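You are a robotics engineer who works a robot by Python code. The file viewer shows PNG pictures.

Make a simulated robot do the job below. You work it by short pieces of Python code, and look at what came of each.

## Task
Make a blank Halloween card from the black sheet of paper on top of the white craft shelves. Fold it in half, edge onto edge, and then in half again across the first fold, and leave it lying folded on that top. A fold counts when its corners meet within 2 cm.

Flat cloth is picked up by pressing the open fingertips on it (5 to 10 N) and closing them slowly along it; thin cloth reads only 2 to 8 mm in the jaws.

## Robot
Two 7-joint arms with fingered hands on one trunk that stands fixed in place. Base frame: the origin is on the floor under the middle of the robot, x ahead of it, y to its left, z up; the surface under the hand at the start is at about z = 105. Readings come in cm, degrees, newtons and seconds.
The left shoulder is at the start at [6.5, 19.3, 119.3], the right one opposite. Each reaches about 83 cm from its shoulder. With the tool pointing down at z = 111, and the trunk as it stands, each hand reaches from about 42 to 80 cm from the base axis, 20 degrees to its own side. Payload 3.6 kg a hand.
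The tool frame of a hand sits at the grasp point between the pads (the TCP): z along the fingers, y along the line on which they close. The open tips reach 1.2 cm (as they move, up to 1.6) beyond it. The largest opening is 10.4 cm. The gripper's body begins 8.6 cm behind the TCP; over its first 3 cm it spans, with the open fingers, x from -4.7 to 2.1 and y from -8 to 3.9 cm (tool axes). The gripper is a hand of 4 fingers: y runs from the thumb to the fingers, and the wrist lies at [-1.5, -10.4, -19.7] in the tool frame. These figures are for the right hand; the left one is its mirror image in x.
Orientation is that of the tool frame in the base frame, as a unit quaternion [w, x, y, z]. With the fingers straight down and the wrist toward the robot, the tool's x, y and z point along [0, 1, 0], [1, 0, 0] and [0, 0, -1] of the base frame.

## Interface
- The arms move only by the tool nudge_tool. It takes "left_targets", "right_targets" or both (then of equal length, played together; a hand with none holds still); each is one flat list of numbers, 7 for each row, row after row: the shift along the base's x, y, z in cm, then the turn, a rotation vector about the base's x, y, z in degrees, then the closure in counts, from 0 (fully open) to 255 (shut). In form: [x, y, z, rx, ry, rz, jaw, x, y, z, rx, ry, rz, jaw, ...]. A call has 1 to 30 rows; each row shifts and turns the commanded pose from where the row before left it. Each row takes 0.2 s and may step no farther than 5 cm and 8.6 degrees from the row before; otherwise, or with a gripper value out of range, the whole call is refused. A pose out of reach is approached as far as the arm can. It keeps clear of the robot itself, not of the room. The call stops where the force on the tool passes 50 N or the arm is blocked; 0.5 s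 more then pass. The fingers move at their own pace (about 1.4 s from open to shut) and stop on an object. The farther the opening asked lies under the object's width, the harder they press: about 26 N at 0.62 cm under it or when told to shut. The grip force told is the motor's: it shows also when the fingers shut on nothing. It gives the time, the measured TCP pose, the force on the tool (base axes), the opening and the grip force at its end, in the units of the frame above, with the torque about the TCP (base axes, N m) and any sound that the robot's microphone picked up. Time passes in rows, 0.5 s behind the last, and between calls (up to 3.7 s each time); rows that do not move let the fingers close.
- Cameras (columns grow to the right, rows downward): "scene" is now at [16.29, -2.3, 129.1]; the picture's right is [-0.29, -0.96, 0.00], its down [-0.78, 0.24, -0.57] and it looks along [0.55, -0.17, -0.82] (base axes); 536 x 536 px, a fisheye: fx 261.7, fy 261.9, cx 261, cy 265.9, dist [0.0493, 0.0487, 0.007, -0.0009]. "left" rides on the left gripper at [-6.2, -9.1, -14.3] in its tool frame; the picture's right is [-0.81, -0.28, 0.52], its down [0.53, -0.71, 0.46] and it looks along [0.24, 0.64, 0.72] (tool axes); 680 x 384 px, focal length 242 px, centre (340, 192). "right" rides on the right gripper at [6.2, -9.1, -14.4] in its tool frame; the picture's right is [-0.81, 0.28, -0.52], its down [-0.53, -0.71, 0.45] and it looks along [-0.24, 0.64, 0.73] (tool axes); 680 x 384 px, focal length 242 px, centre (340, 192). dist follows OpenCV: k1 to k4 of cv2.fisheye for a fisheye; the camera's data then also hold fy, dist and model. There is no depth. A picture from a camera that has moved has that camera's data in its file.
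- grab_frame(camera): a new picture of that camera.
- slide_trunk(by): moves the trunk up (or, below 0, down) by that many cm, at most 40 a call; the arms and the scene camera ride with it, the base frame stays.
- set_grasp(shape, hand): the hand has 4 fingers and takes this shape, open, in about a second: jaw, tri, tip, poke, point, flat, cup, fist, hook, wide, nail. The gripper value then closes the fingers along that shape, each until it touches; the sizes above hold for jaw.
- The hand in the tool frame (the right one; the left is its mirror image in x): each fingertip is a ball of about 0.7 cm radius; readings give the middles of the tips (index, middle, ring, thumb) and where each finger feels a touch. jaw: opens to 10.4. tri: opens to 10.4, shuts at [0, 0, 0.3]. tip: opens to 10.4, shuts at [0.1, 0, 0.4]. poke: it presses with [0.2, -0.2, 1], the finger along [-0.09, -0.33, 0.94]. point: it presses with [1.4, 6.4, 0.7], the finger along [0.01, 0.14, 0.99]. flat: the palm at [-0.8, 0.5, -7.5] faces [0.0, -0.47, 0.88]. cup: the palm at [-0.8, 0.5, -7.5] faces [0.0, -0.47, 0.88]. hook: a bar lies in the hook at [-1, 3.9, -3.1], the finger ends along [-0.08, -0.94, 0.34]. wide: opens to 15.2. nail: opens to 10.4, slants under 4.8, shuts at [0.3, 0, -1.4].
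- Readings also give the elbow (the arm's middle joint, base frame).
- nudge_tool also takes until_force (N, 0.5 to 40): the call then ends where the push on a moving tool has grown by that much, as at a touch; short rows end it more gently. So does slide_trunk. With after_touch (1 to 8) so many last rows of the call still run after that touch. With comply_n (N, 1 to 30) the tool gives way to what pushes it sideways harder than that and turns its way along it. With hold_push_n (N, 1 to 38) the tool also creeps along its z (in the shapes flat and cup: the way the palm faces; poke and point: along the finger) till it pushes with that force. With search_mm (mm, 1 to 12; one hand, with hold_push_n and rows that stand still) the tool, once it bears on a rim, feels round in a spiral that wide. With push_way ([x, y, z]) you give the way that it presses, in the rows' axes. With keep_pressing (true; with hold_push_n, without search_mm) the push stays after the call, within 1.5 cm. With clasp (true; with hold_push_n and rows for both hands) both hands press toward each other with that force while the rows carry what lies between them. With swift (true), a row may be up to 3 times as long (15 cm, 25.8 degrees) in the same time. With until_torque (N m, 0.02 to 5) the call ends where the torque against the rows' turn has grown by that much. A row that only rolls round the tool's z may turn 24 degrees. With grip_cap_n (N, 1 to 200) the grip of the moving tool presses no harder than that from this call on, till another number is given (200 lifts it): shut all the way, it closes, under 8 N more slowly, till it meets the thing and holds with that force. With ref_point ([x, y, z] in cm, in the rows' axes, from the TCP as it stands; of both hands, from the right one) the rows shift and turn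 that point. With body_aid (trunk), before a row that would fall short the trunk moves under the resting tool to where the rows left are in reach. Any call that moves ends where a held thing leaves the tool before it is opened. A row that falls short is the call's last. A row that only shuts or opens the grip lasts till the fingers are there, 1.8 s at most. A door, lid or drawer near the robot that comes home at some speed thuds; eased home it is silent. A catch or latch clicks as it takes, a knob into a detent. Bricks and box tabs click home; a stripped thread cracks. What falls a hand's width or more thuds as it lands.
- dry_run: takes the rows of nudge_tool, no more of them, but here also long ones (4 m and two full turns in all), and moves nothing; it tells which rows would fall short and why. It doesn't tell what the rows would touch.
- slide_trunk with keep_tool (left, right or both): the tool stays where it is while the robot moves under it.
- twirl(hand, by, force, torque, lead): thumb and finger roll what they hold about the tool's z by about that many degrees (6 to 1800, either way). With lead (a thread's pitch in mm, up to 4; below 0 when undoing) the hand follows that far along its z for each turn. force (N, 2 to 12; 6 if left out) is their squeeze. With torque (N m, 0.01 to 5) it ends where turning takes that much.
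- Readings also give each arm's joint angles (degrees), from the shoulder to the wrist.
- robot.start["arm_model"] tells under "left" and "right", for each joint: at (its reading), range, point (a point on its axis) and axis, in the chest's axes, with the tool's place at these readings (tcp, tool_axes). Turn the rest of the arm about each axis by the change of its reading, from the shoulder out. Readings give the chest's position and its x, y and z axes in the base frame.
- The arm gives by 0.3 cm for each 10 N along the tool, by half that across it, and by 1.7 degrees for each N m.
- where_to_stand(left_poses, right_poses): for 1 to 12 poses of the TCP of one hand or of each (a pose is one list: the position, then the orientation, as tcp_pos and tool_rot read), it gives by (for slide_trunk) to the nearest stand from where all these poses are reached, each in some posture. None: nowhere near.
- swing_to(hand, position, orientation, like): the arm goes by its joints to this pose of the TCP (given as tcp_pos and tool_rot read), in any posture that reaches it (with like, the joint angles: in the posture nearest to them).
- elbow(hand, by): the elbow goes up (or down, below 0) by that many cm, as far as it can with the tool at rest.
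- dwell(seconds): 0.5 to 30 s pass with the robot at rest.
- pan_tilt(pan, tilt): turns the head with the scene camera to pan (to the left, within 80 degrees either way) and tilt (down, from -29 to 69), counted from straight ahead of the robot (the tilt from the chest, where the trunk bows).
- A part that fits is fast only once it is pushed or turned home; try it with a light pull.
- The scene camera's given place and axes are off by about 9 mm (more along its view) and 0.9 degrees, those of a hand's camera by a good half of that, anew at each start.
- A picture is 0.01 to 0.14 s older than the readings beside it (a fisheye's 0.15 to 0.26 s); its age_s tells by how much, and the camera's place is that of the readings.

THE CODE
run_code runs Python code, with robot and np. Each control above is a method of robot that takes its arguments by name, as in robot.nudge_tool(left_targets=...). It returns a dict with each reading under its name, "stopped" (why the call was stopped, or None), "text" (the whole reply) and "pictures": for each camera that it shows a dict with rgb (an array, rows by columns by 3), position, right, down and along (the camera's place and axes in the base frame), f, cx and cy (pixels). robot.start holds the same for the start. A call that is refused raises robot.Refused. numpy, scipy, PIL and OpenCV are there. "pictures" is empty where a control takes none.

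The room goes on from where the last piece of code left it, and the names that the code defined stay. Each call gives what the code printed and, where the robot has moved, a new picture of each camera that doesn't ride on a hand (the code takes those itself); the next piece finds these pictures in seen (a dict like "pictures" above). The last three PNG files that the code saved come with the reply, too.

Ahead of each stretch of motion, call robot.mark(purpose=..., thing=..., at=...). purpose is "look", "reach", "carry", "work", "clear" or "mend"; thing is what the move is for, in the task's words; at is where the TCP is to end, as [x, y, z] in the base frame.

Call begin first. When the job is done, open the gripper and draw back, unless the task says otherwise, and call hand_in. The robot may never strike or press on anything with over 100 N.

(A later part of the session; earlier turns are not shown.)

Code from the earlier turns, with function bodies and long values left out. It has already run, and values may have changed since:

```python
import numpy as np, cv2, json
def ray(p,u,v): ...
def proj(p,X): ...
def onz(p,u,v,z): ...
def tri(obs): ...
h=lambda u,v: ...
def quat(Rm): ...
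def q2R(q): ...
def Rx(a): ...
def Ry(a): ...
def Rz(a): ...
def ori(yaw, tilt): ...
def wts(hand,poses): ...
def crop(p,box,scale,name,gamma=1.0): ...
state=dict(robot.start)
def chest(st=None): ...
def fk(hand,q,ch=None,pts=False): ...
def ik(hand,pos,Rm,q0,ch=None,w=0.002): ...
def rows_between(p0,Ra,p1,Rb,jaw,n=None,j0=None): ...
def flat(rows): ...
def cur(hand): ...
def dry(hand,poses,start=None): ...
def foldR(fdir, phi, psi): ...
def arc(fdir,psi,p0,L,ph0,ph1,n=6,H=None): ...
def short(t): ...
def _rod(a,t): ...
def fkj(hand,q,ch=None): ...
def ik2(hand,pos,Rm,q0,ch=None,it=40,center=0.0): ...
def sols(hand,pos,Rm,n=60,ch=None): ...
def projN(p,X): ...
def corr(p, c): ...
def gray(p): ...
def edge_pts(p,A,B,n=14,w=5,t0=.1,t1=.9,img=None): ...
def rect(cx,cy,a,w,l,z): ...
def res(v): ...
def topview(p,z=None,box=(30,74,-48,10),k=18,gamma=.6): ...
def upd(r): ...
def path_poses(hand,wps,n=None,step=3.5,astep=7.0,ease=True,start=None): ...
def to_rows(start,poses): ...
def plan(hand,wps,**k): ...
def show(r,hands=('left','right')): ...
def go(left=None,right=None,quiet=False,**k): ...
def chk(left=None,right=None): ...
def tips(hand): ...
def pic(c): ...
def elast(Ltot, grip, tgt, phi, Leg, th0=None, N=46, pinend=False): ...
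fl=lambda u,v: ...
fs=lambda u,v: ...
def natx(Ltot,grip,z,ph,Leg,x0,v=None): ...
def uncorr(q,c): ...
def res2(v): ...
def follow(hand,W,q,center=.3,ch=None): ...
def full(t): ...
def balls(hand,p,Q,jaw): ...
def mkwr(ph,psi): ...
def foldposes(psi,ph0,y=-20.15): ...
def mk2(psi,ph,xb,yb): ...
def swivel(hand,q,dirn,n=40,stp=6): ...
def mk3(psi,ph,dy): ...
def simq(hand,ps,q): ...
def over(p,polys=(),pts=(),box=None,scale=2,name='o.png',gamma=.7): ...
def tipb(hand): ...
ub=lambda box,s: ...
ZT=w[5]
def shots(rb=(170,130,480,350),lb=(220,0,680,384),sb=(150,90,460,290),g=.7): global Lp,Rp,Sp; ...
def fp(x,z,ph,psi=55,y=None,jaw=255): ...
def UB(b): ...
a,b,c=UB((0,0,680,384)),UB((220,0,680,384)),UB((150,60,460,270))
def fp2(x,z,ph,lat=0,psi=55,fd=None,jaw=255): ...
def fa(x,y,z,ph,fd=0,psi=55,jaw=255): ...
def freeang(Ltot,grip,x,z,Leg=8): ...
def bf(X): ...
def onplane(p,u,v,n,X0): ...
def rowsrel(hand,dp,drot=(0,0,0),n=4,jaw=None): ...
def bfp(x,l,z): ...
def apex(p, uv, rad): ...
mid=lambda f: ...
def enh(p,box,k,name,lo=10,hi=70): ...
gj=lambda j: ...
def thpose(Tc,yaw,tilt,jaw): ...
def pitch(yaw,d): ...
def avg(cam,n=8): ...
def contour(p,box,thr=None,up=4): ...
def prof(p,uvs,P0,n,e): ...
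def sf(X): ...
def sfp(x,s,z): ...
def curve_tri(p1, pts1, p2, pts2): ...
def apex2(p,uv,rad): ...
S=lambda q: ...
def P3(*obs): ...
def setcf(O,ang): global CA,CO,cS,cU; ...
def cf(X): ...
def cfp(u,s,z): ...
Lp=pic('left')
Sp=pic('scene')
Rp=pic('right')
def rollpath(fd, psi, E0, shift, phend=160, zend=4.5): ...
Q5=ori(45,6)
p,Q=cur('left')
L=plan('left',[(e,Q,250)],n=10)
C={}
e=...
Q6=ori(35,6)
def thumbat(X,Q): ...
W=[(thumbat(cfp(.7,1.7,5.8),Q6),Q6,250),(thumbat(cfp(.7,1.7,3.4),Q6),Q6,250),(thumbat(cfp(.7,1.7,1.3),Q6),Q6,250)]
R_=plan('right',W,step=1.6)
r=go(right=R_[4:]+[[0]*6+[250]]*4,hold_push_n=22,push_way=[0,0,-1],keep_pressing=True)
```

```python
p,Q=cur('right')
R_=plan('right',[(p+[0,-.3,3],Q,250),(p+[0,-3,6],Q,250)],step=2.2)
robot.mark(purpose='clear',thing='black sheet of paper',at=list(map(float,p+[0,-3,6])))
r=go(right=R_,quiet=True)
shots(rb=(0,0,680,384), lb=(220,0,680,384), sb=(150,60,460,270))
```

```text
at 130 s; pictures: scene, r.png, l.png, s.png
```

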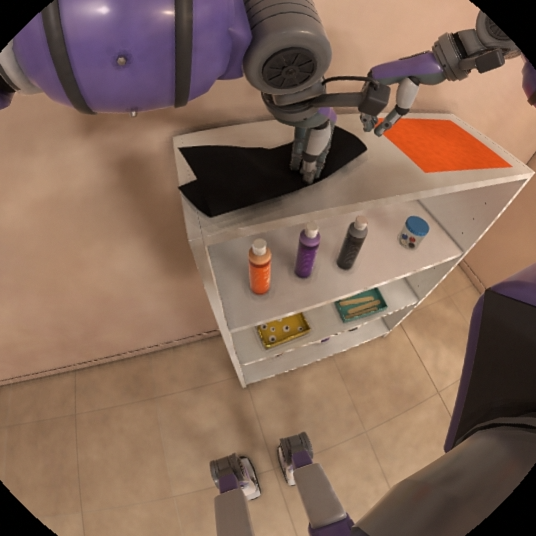

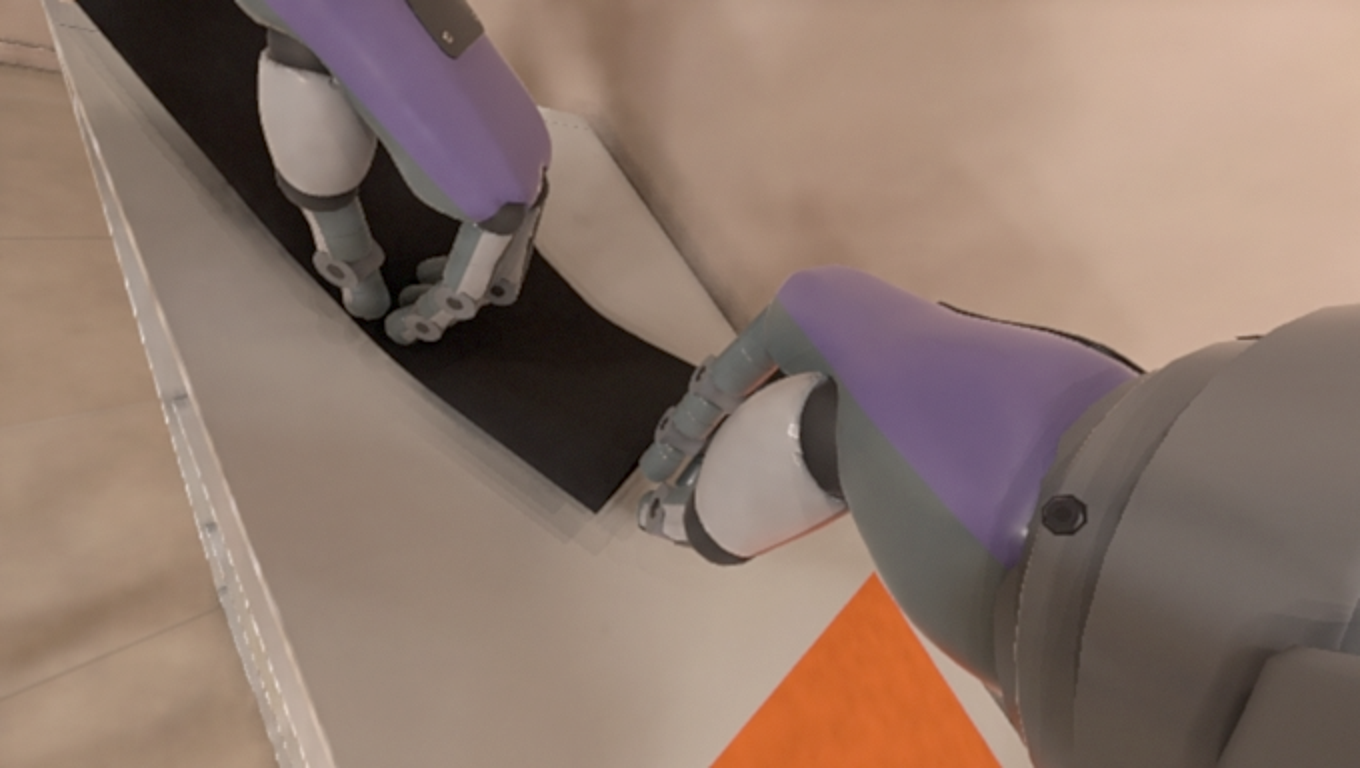

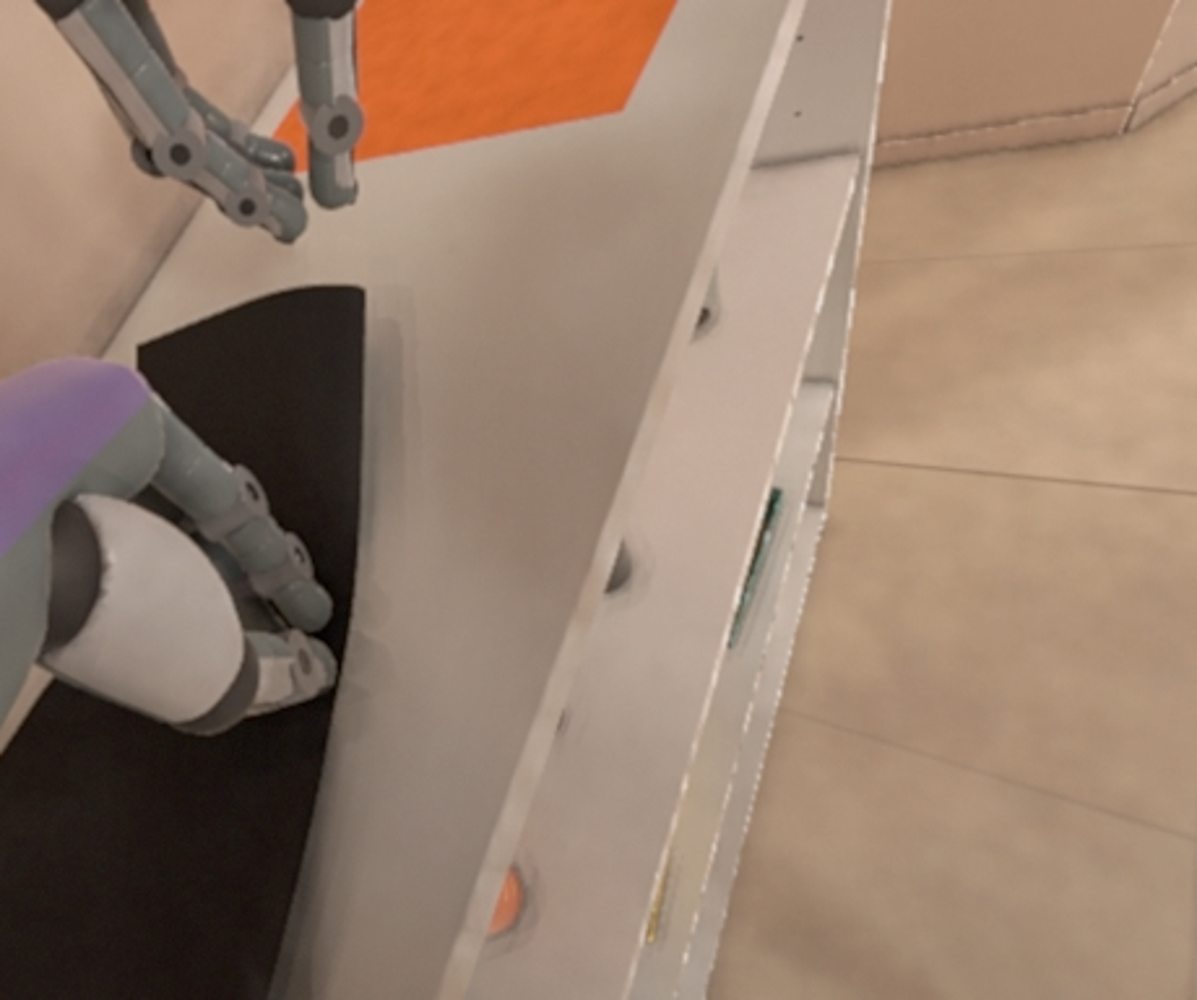

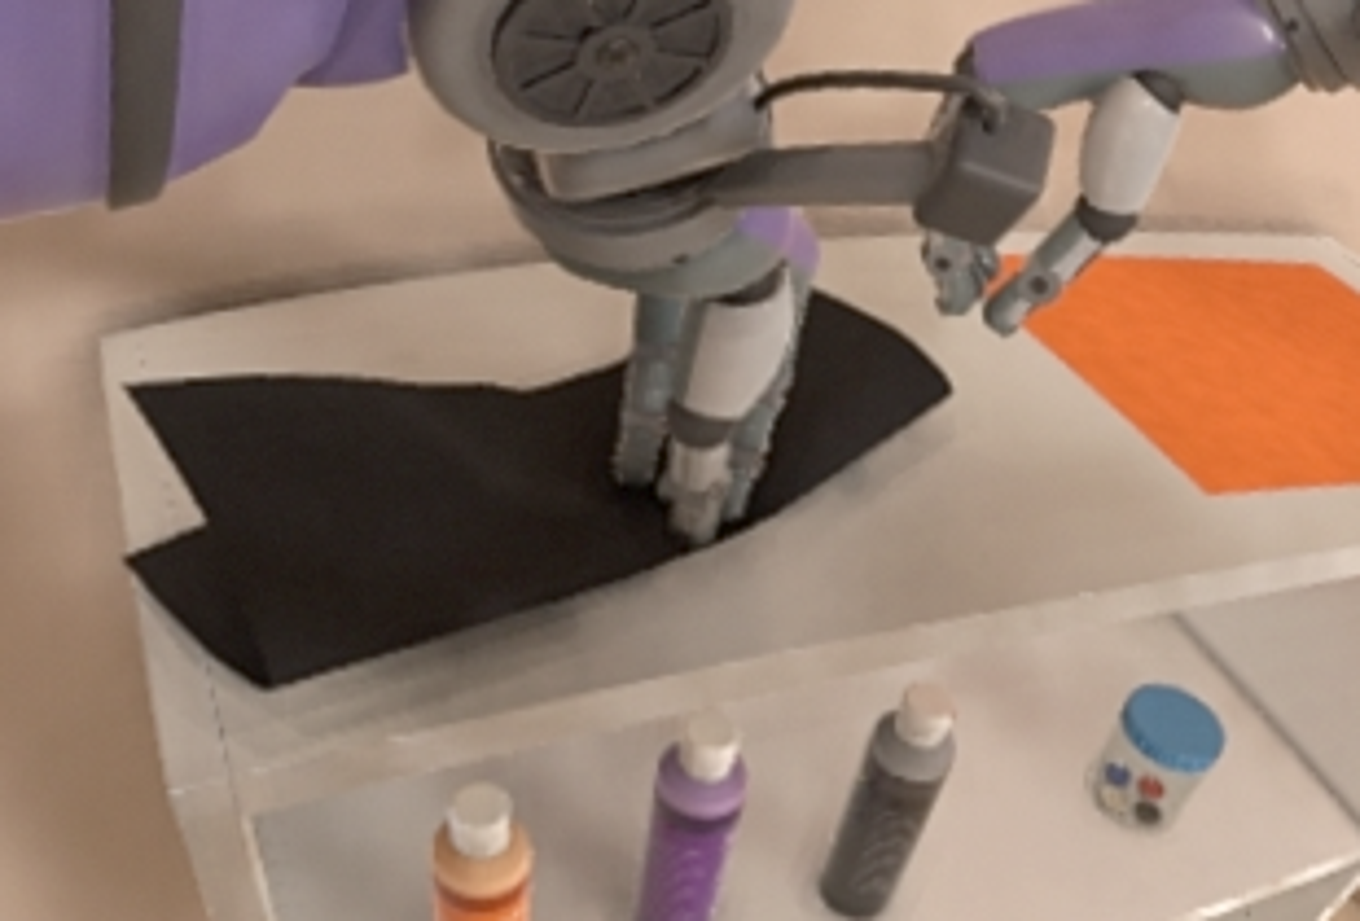

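```python
Sa=avg('scene',12); La=avg('left',6); Ra=avg('right',6)
enh(Sa,(172,135,262,225),11,'se.png',8,50)
crop(La,(0,0,680,384),2,'l.png',.6)
enh(Sa,(290,115,380,190),12,'se2.png',8,50)
```

```text
at 130 s; pictures: se.png, l.png, se2.png
```

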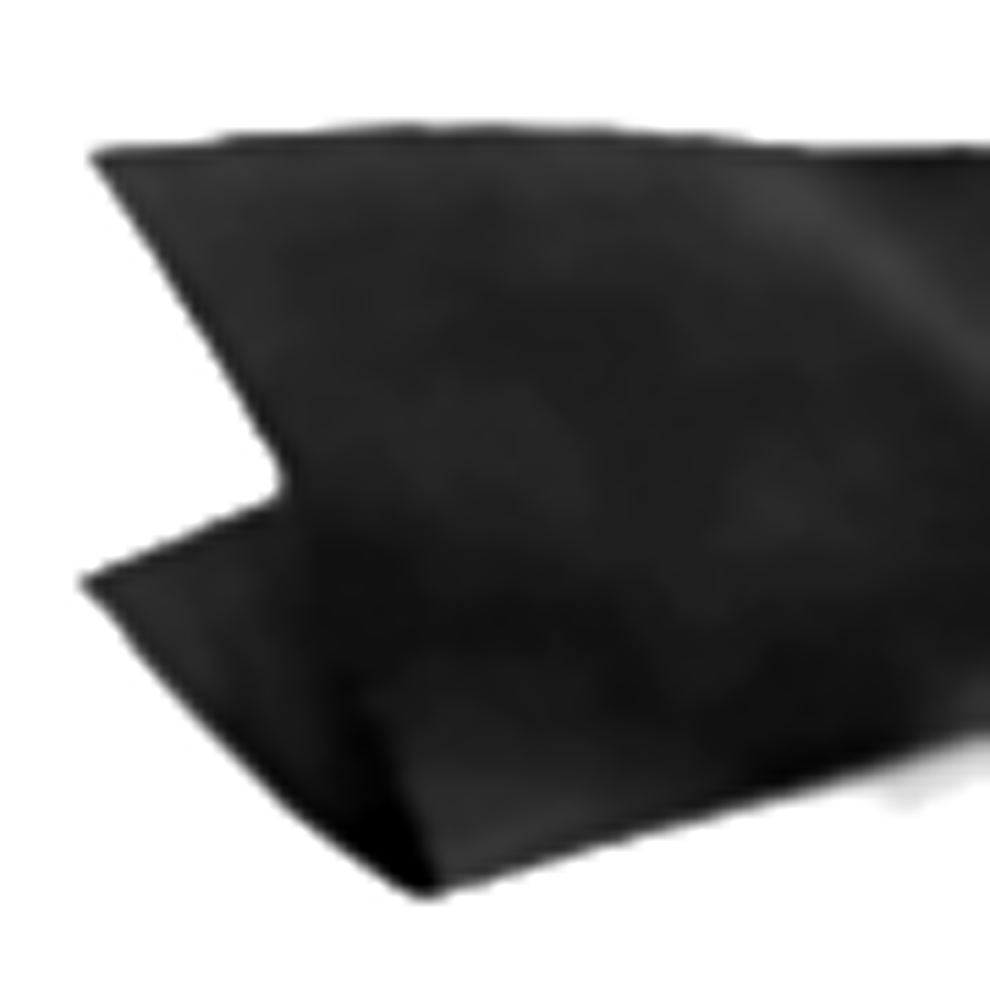

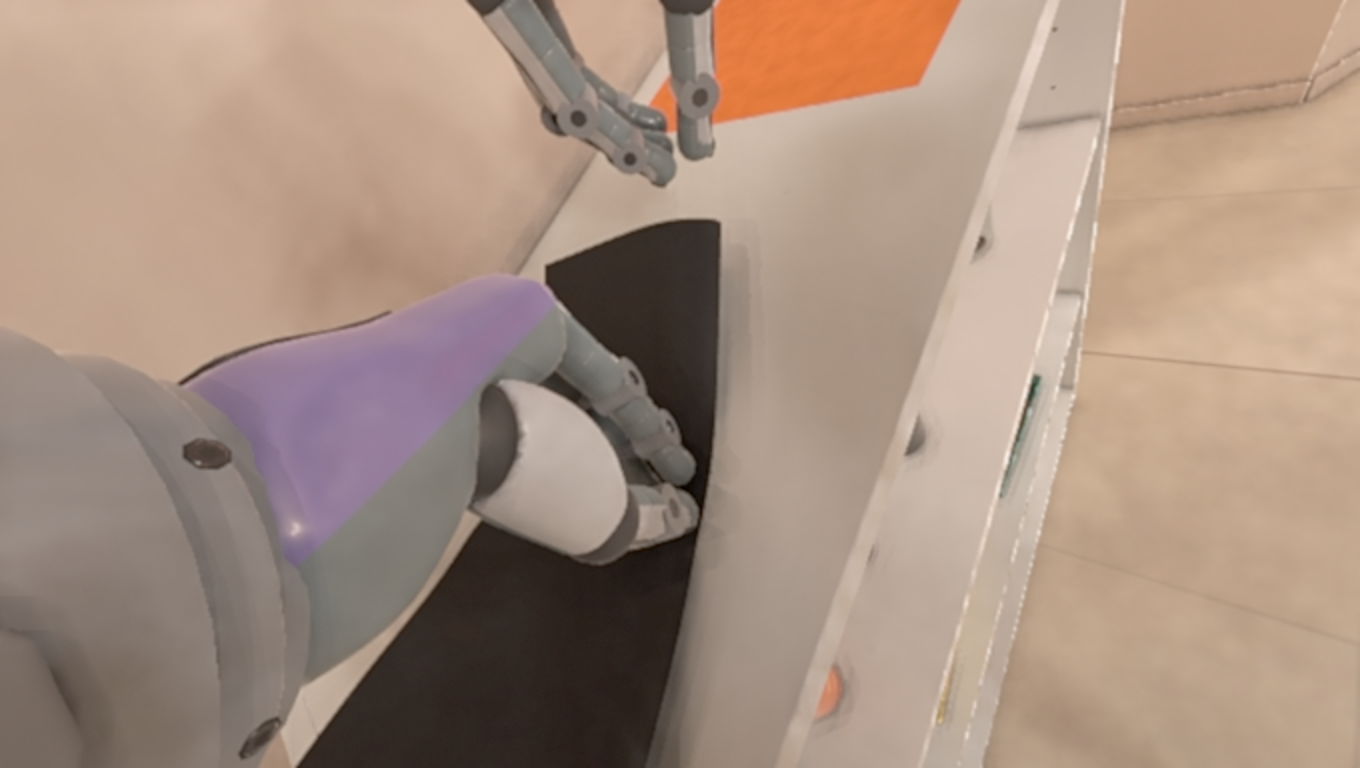

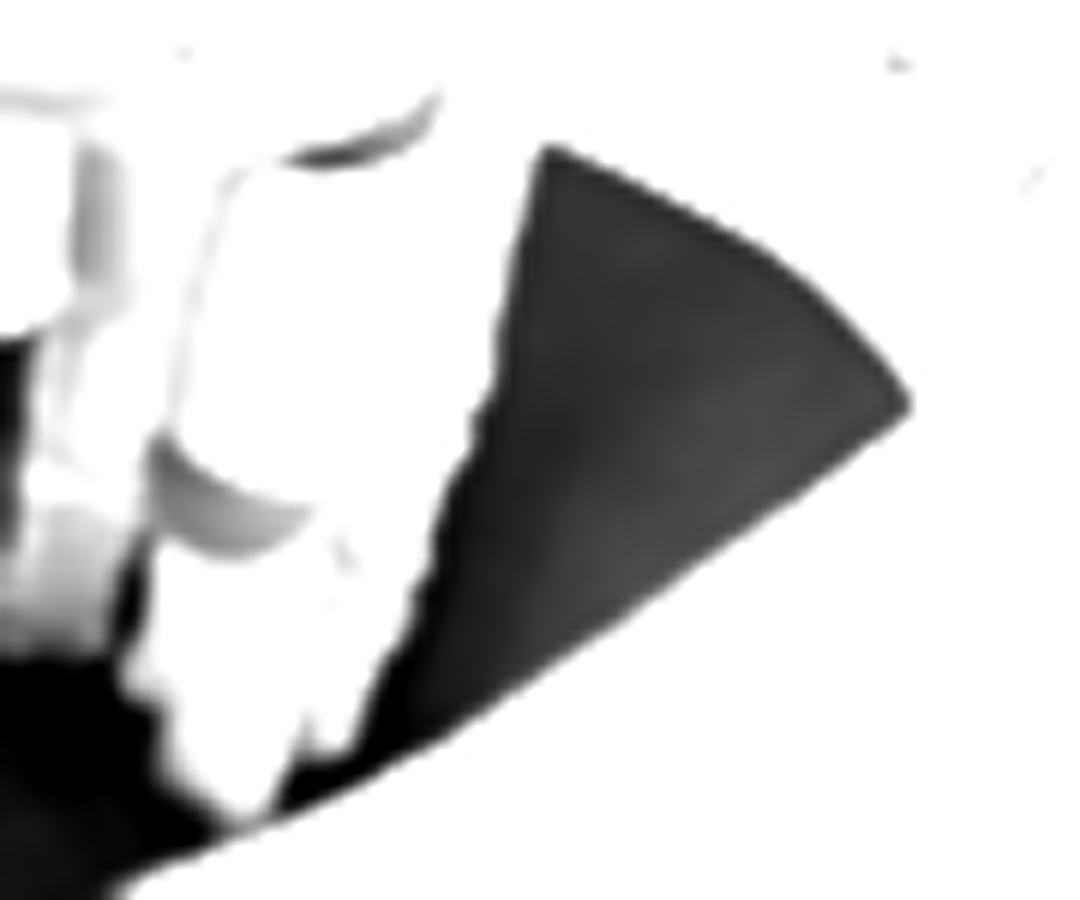

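```python
Qh=ori(35,-3)
W=[(thumbat(cfp(.7,2.3,5.2),Qh),Qh,250),(thumbat(cfp(.75,2.4,3.2),Qh),Qh,250),(thumbat(cfp(.8,2.4,1.3),Qh),Qh,250)]
R_=plan('right',W,step=1.6); print(len(R_),full(chk(right=R_)))
robot.mark(purpose='work',thing='black sheet of paper',at=list(map(float,W[-1][0])))
r=go(right=R_[:3],quiet=True)
r=go(right=R_[3:]+[[0]*6+[250]]*2,hold_push_n=22,push_way=[0,0,-1],keep_pressing=True)
def cop(hand):
    F=np.array(state.get(hand+'_mean force',state[hand+'_contact_force'])); F=np.array(state[hand+'_contact_force']); T_=np.array(state[hand+'_ft_torque'])*100
    p,Q=cur(hand); rz=ZT+.2-p[2]
    return p+[(rz*F[0]-T_[1])/F[2],(T_[0]+rz*F[1])/F[2],rz]
print([cf(t) for t in tips('right')],'cop',cf(cop('right')),[cf(t) for t in tips('left')],'cop',cf(cop('left')))
shots(rb=(0,0,680,384), lb=(220,0,680,384), sb=(150,60,460,270))
```

```text
7 every row is in reach
t 132.7 stopped None
  right [50.02, -28.84, 106.14] [-0.005, 0.462, 0.887, -0.02] F [-1.2, -2.3, 24.7] gap 0.17 0.0 q [-17.0, 109.8, 48.0, 106.6, 107.0, -53.8, -5.2]
   > left_mean force: [-0.62, -0.22, 8.47]
   > right_mean force: [-1.07, -2.92, 29.39]
   > right joints allow a turn about the tool's z of: [160.0, -130.0]
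[array([2.25, 3.42, 1.05]), array([2.99, 1.8 , 1.08]), array([3.5 , 0.15, 1.21]), array([1.07, 2.3 , 1.05])] cop [1.6 2.7 0.2] [array([ 0.53, 12.08,  1.1 ]), array([ 1.98, 12.96,  1.07]), array([ 3.44, 13.89,  1.39]), array([ 0.19, 13.81,  1.1 ])] cop [ 0.01 13.88  0.2 ]
at 133 s; pictures: scene, r.png, l.png, s.png
```

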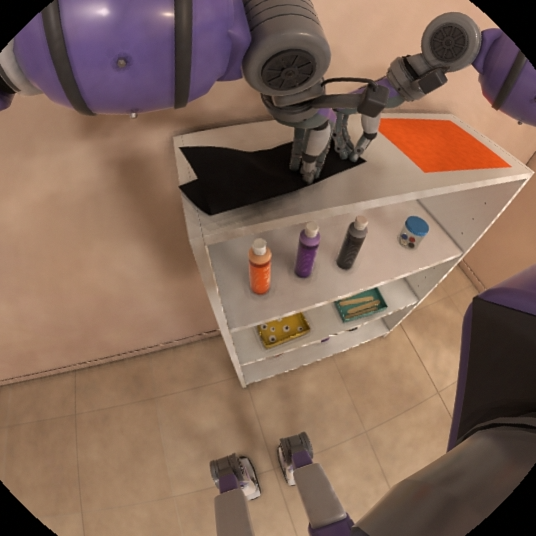

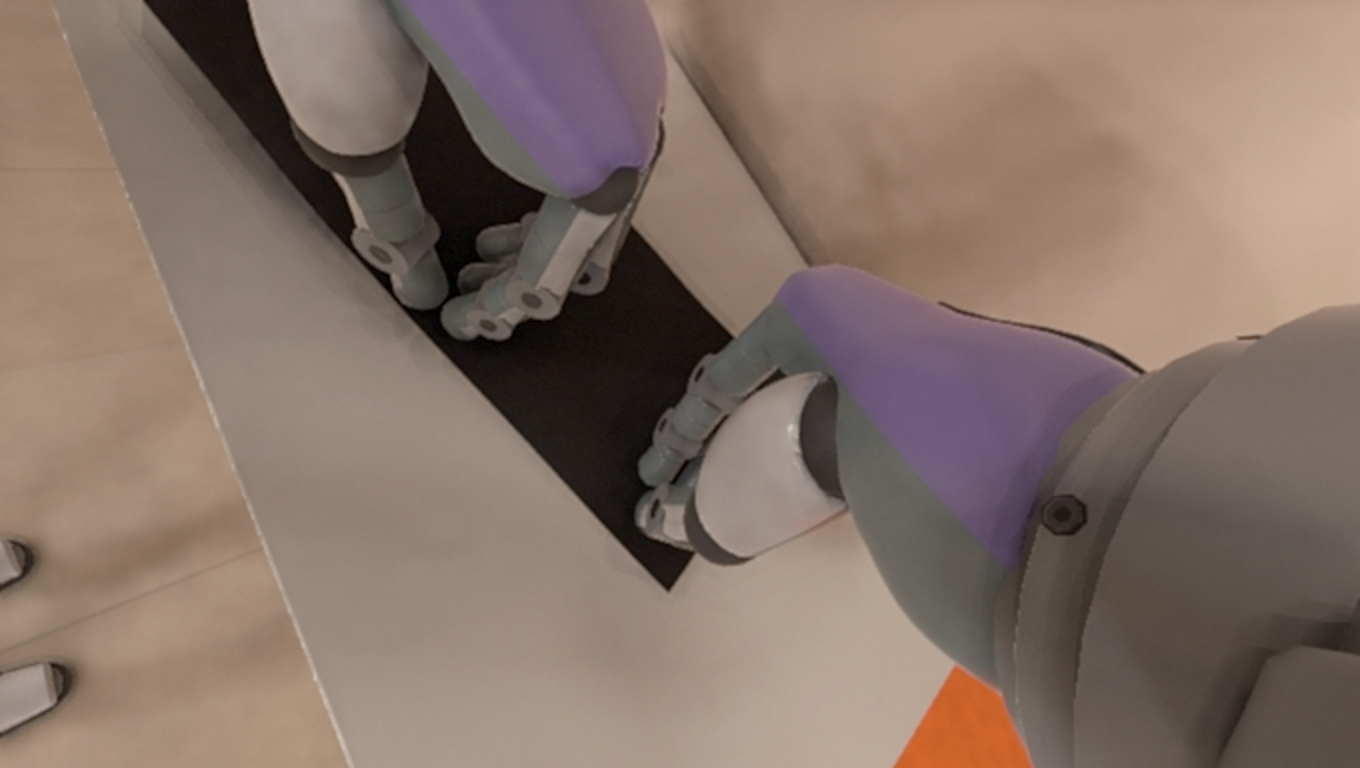

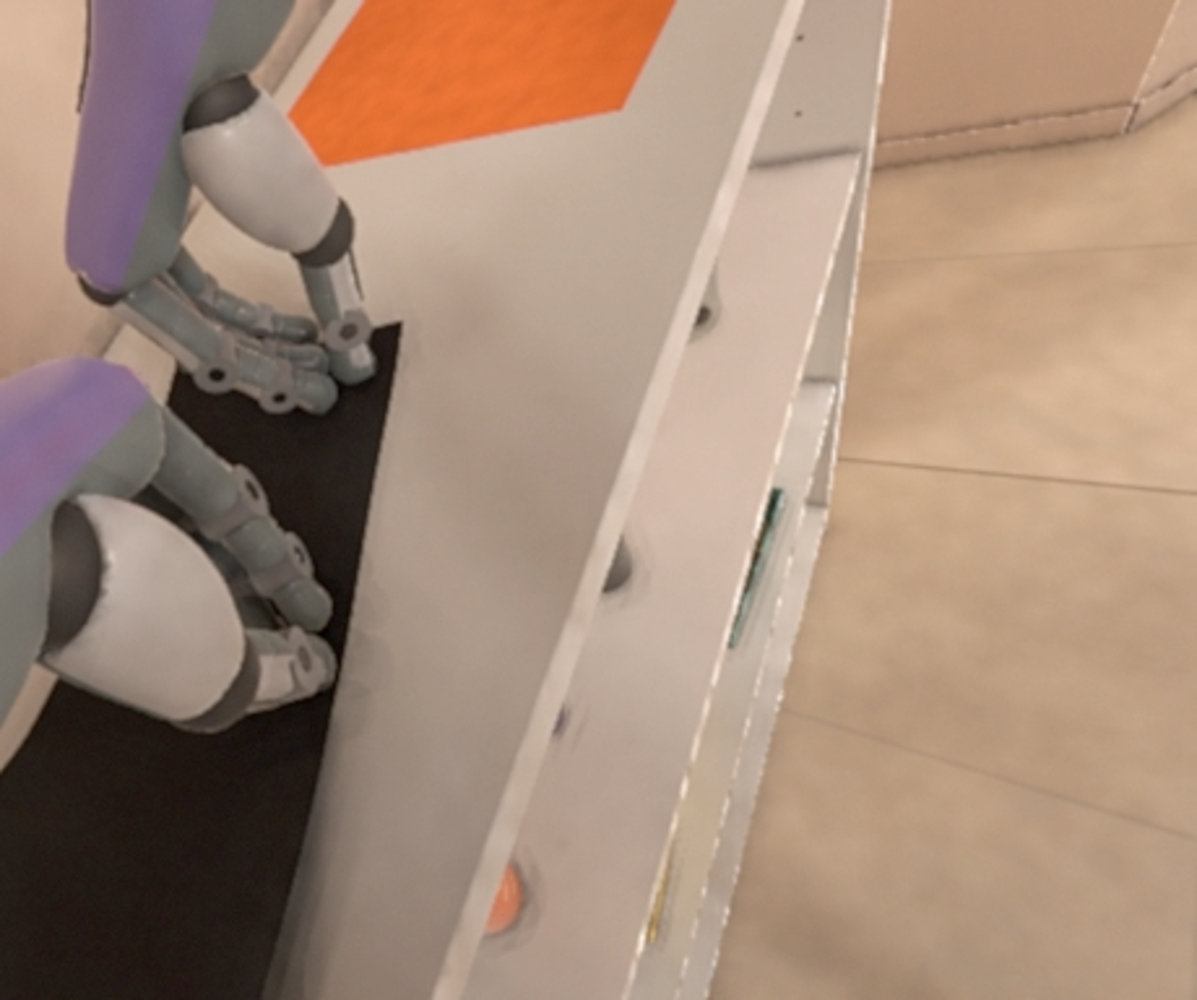

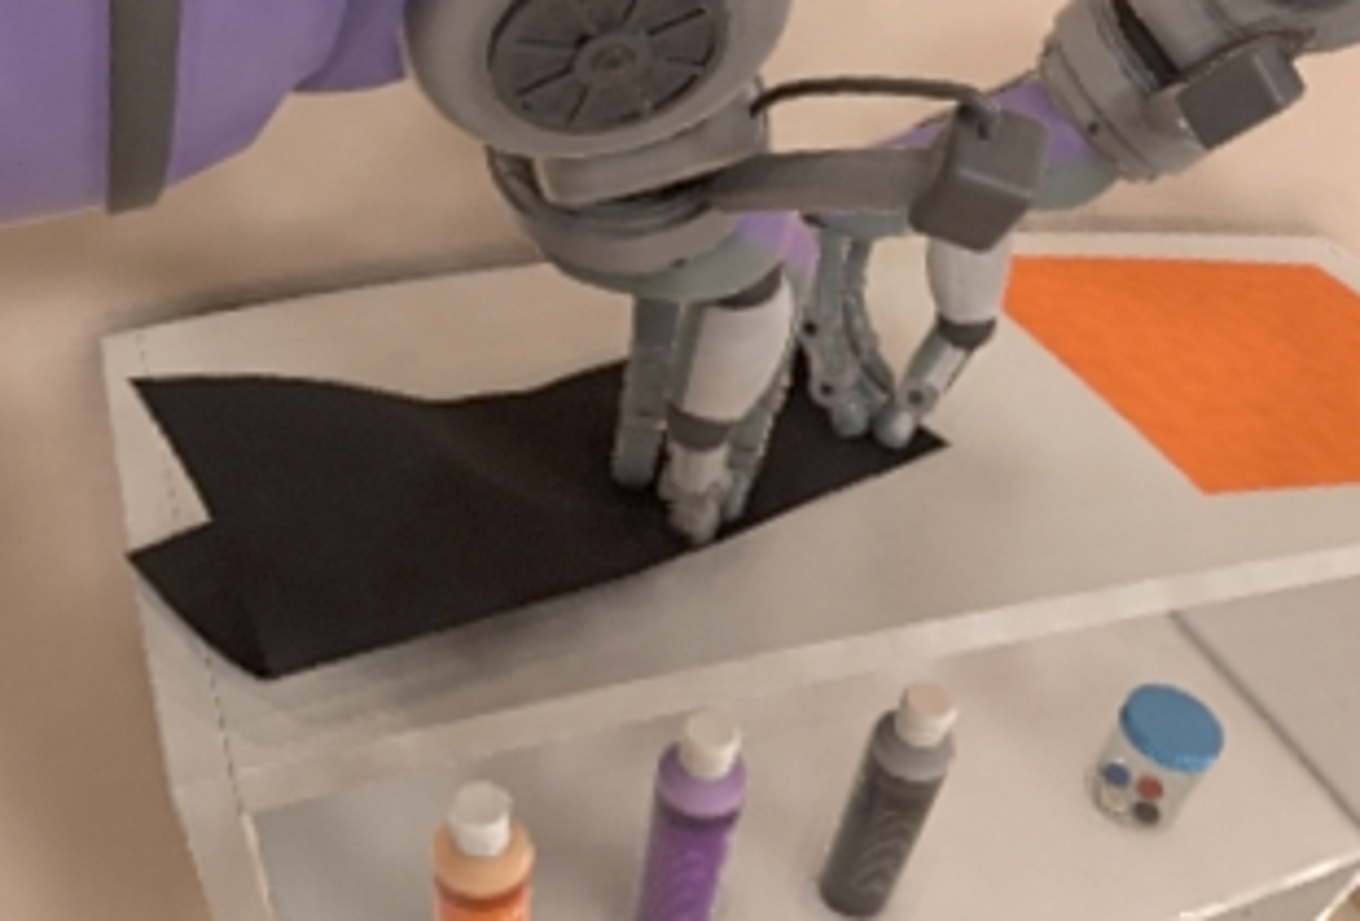

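```python
F1=np.array([cf(onz(Rp,*a(*uv),ZT+.15)) for uv in ((669,591),(560,478),(470,381),(400,305))]+[cf(onz(Lp,*b(*uv),ZT+.15)) for uv in ((403,322),(377,470),(352,610),(335,700))])
print(F1); k1,k0=np.polyfit(F1[:,1],F1[:,0],1); print(k1,k0)
p,Q=cur('left'); th=cf(tips('left')[3]); off=p-tips('left')[3]; print(th,th[0]-(k1*th[1]+k0))
pt=lambda s,d:cfp(k1*s+k0+d,s,th[2])+off
L=plan('left',[(pt(17,.8),Q,250),(pt(21,.9),Q,250)],n=8)
print(full(chk(left=L)))
robot.mark(purpose='work',thing='black sheet of paper',at=list(map(float,pt(29.6,.9))))
r=go(left=L,hold_push_n=9,push_way=[0,0,-1],keep_pressing=True)
print([cf(t) for t in tips('left')],'cop',cf(cop('left')),r['right_contact_force'])
shots(rb=(0,0,680,384), lb=(220,0,680,384), sb=(150,60,460,270))
```

```text
[[-0.54  0.11  0.15]
 [-0.57  5.75  0.15]
 [-0.5  10.37  0.15]
 [-0.43 13.91  0.15]
 [-0.43  0.1   0.15]
 [-0.41  6.91  0.15]
 [-0.39 11.96  0.15]
 [-0.35 14.69  0.15]]
0.007174224818201892 -0.5078852907404503
[ 0.19 13.81  1.1 ] 0.6012496837575118
every row is in reach
t 136.0 stopped None
  left [43.86, -12.41, 106.14] [0.014, 0.913, 0.407, 0.005] F [0.9, -4.0, 8.6] gap 0.27 0.0 q [138.7, 15.2, -99.0, 111.0, -105.4, 57.9, -116.6]
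   > left joints allow a turn about the tool's z of: [30.0, -120.0]
[array([ 0.77, 19.53,  1.03]), array([ 2.39, 20.18,  0.97]), array([ 3.78, 20.95,  1.33]), array([ 0.63, 20.54,  1.14])] cop [ 1.07 20.58  0.2 ] [-3.7, 5.5, 22.8]
at 136 s; pictures: scene, r.png, l.png, s.png
```

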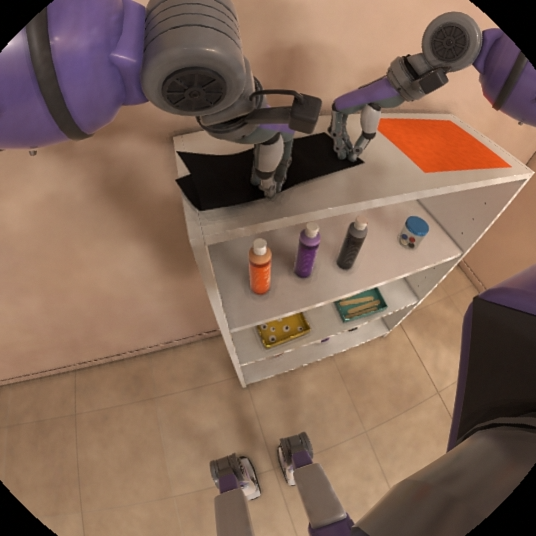

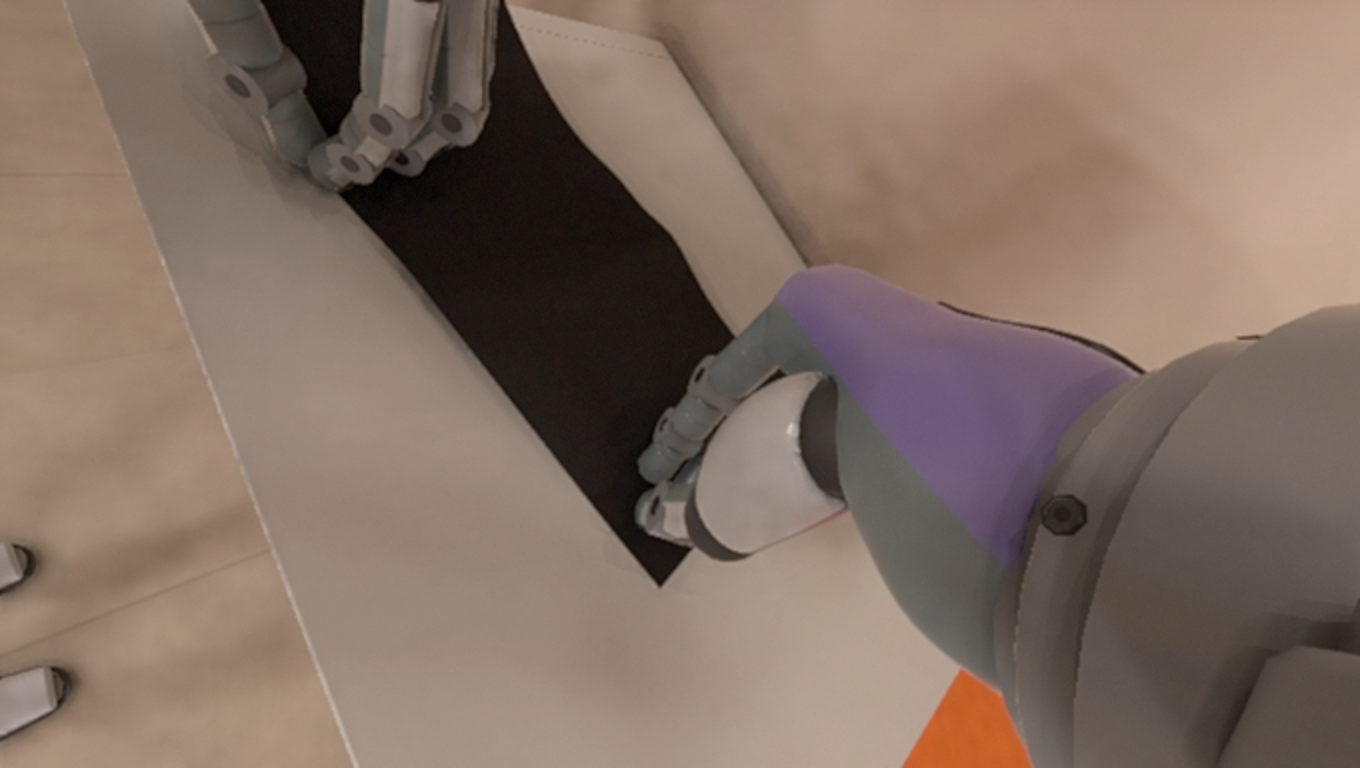

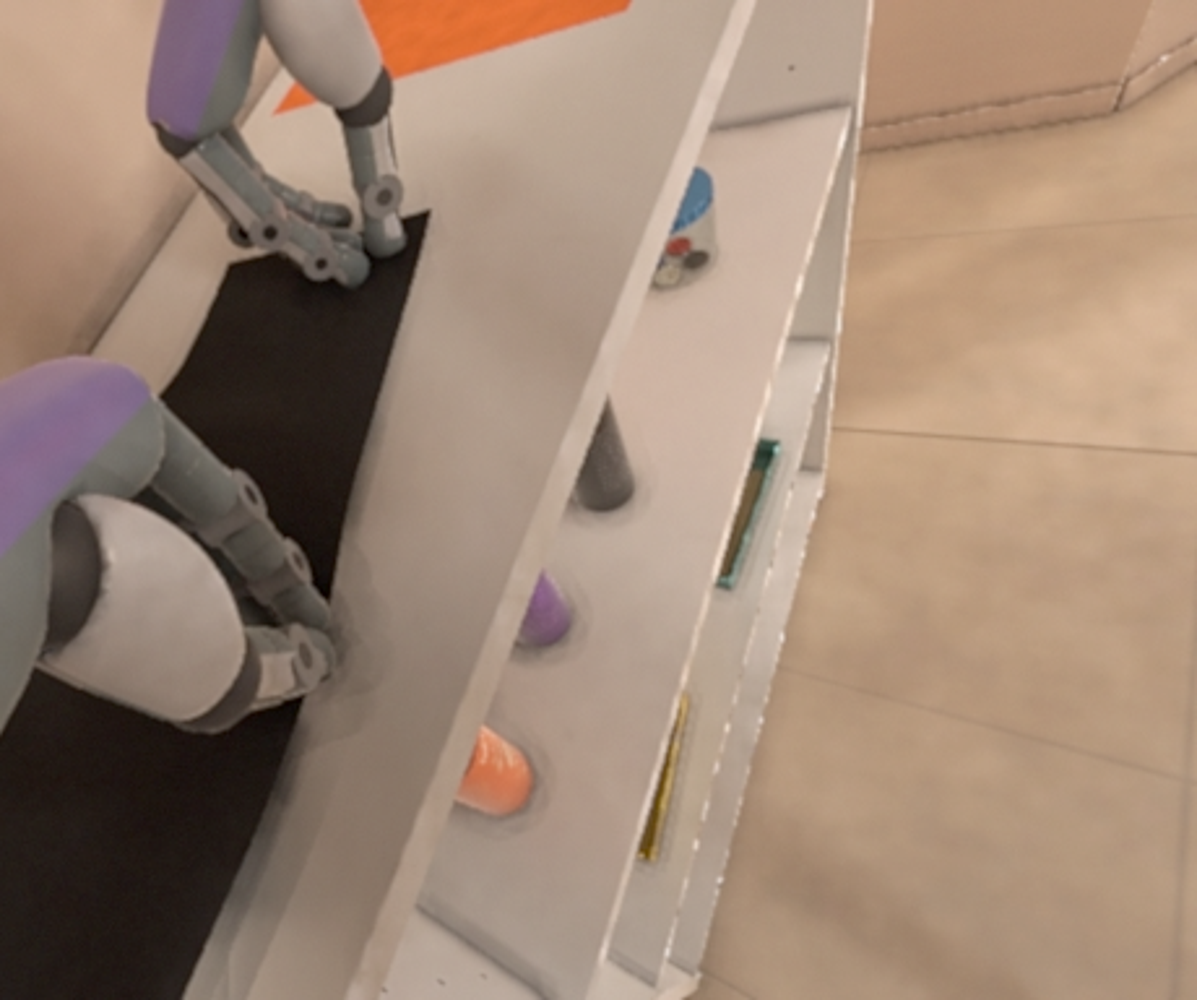

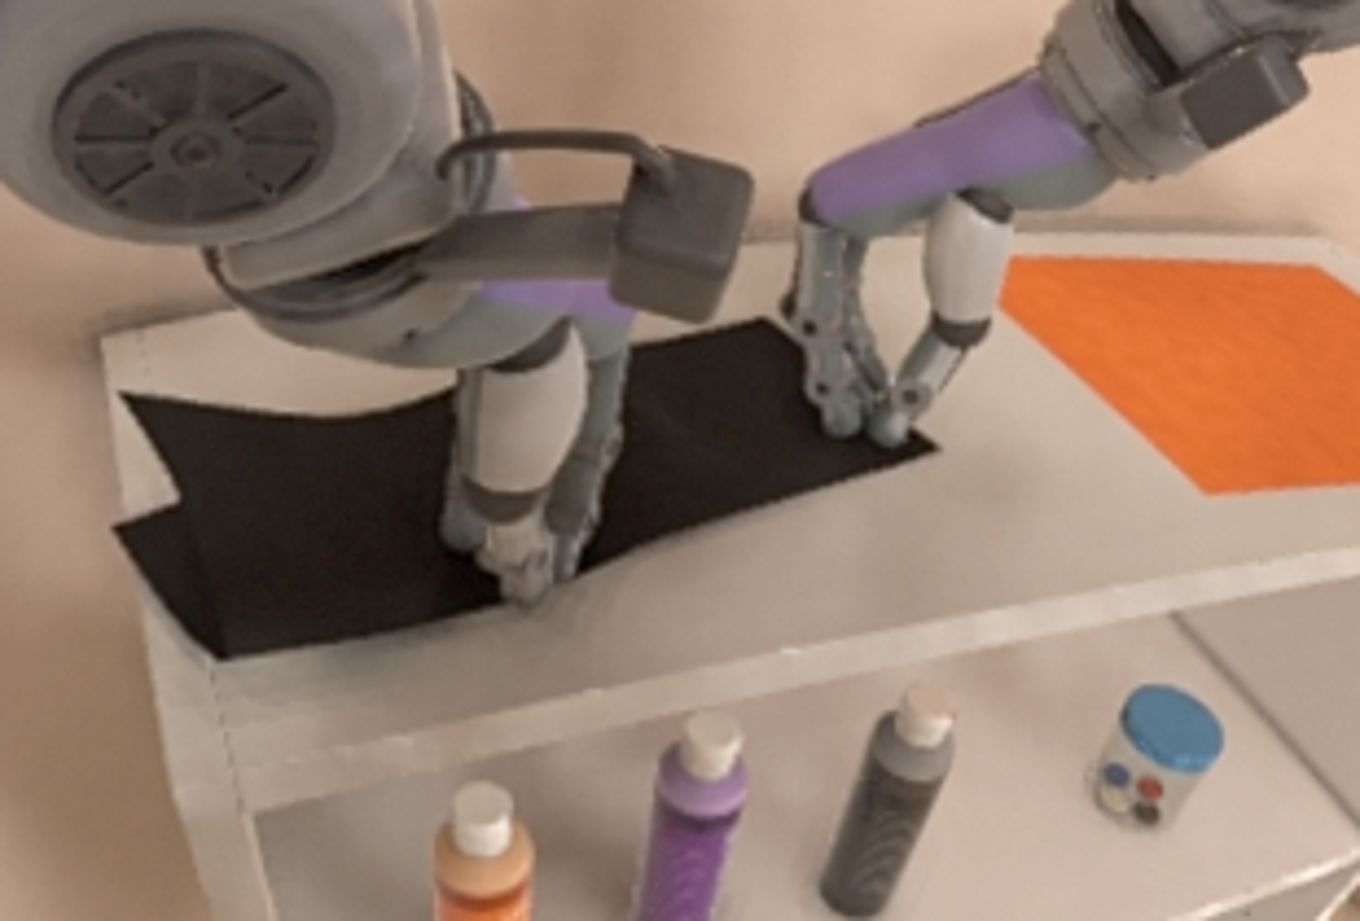

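```python
print([cf(onz(Rp,*a(*uv),ZT+.15)) for uv in ((661,587),(560,465),(470,352),(410,272),(345,197))])
print([cf(onz(Lp,*b(*uv),ZT+.15)) for uv in ((431,210),(385,385),(345,520),(303,705))])
for X,e in curve_tri(Sp,[c(400,628),c(320,645),c(222,661)],Lp,[b(*uv) for uv in ((303,705),(275,790),(235,885),(185,999),(100,1190))]): print('fold',cf(X),X,e)
print(onz(Sp,*c(110,527),ZT+.1))
```

```text
[array([-0.61,  0.57,  0.15]), array([-0.22,  6.27,  0.15]), array([ 0.25, 11.49,  0.15]), array([ 0.69, 15.17,  0.15]), array([ 0.85, 18.75,  0.15])]
[array([-0.41,  0.69,  0.15]), array([ 0.27, 10.18,  0.15]), array([ 0.86, 15.81,  0.15]), array([ 1.04, 21.94,  0.15])]
fold [ 1.   25.1   0.99] [ 42.44  -7.69 105.76] 0.0
fold [ 1.5  27.57  1.24] [ 42.18  -5.18 106.01] 0.01
fold [ 1.82 30.54  2.  ] [ 41.61  -2.25 106.77] 0.01
[ 52.66   0.62 104.87]
at 136 s; pictures: none, as the robot has not moved
```

```python
p,Q=cur('left'); Ql=ori(-42,-2)
W=[(p+[0,0,3.2],Q,250),(thumbat(cfp(2.2,25.5,5.6),Ql),Ql,250),(thumbat(cfp(2.45,28.9,4.6),Ql),Ql,250),(thumbat(cfp(2.45,28.9,1.3),Ql),Ql,250)]
L=plan('left',W,step=1.9); print(len(L),full(chk(left=L)))
robot.mark(purpose='work',thing='black sheet of paper',at=list(map(float,W[-1][0])))
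r=go(left=L[:-4],quiet=True)
r=go(left=L[-4:]+[[0]*6+[250]]*3,hold_push_n=20,push_way=[0,0,-1],keep_pressing=True)
print([cf(t) for t in tips('left')],'cop',cf(cop('left')))
shots(rb=(0,0,680,384), lb=(220,0,680,384), sb=(150,60,460,270))
```

```text
11 every row is in reach
t 141.8 stopped None
  left [43.56, -4.21, 106.18] [-0.013, 0.913, 0.407, -0.006] F [1.1, -1.3, 19.3] gap 0.1 0.1 q [138.0, 29.2, -98.4, 119.5, -101.2, 60.1, -124.7]
   > left_mean force: [0.47, -0.05, 27.95]
   > right_mean force: [0.87, 3.32, 22.53]
   > left joints allow a turn about the tool's z of: [30.0, -330.0]
[array([ 2.78, 27.35,  1.04]), array([ 4.47, 28.  ,  1.01]), array([ 5.93, 28.87,  1.33]), array([ 2.65, 28.85,  1.12])] cop [ 3.08 27.37  0.2 ]
at 142 s; pictures: scene, r.png, l.png, s.png
```

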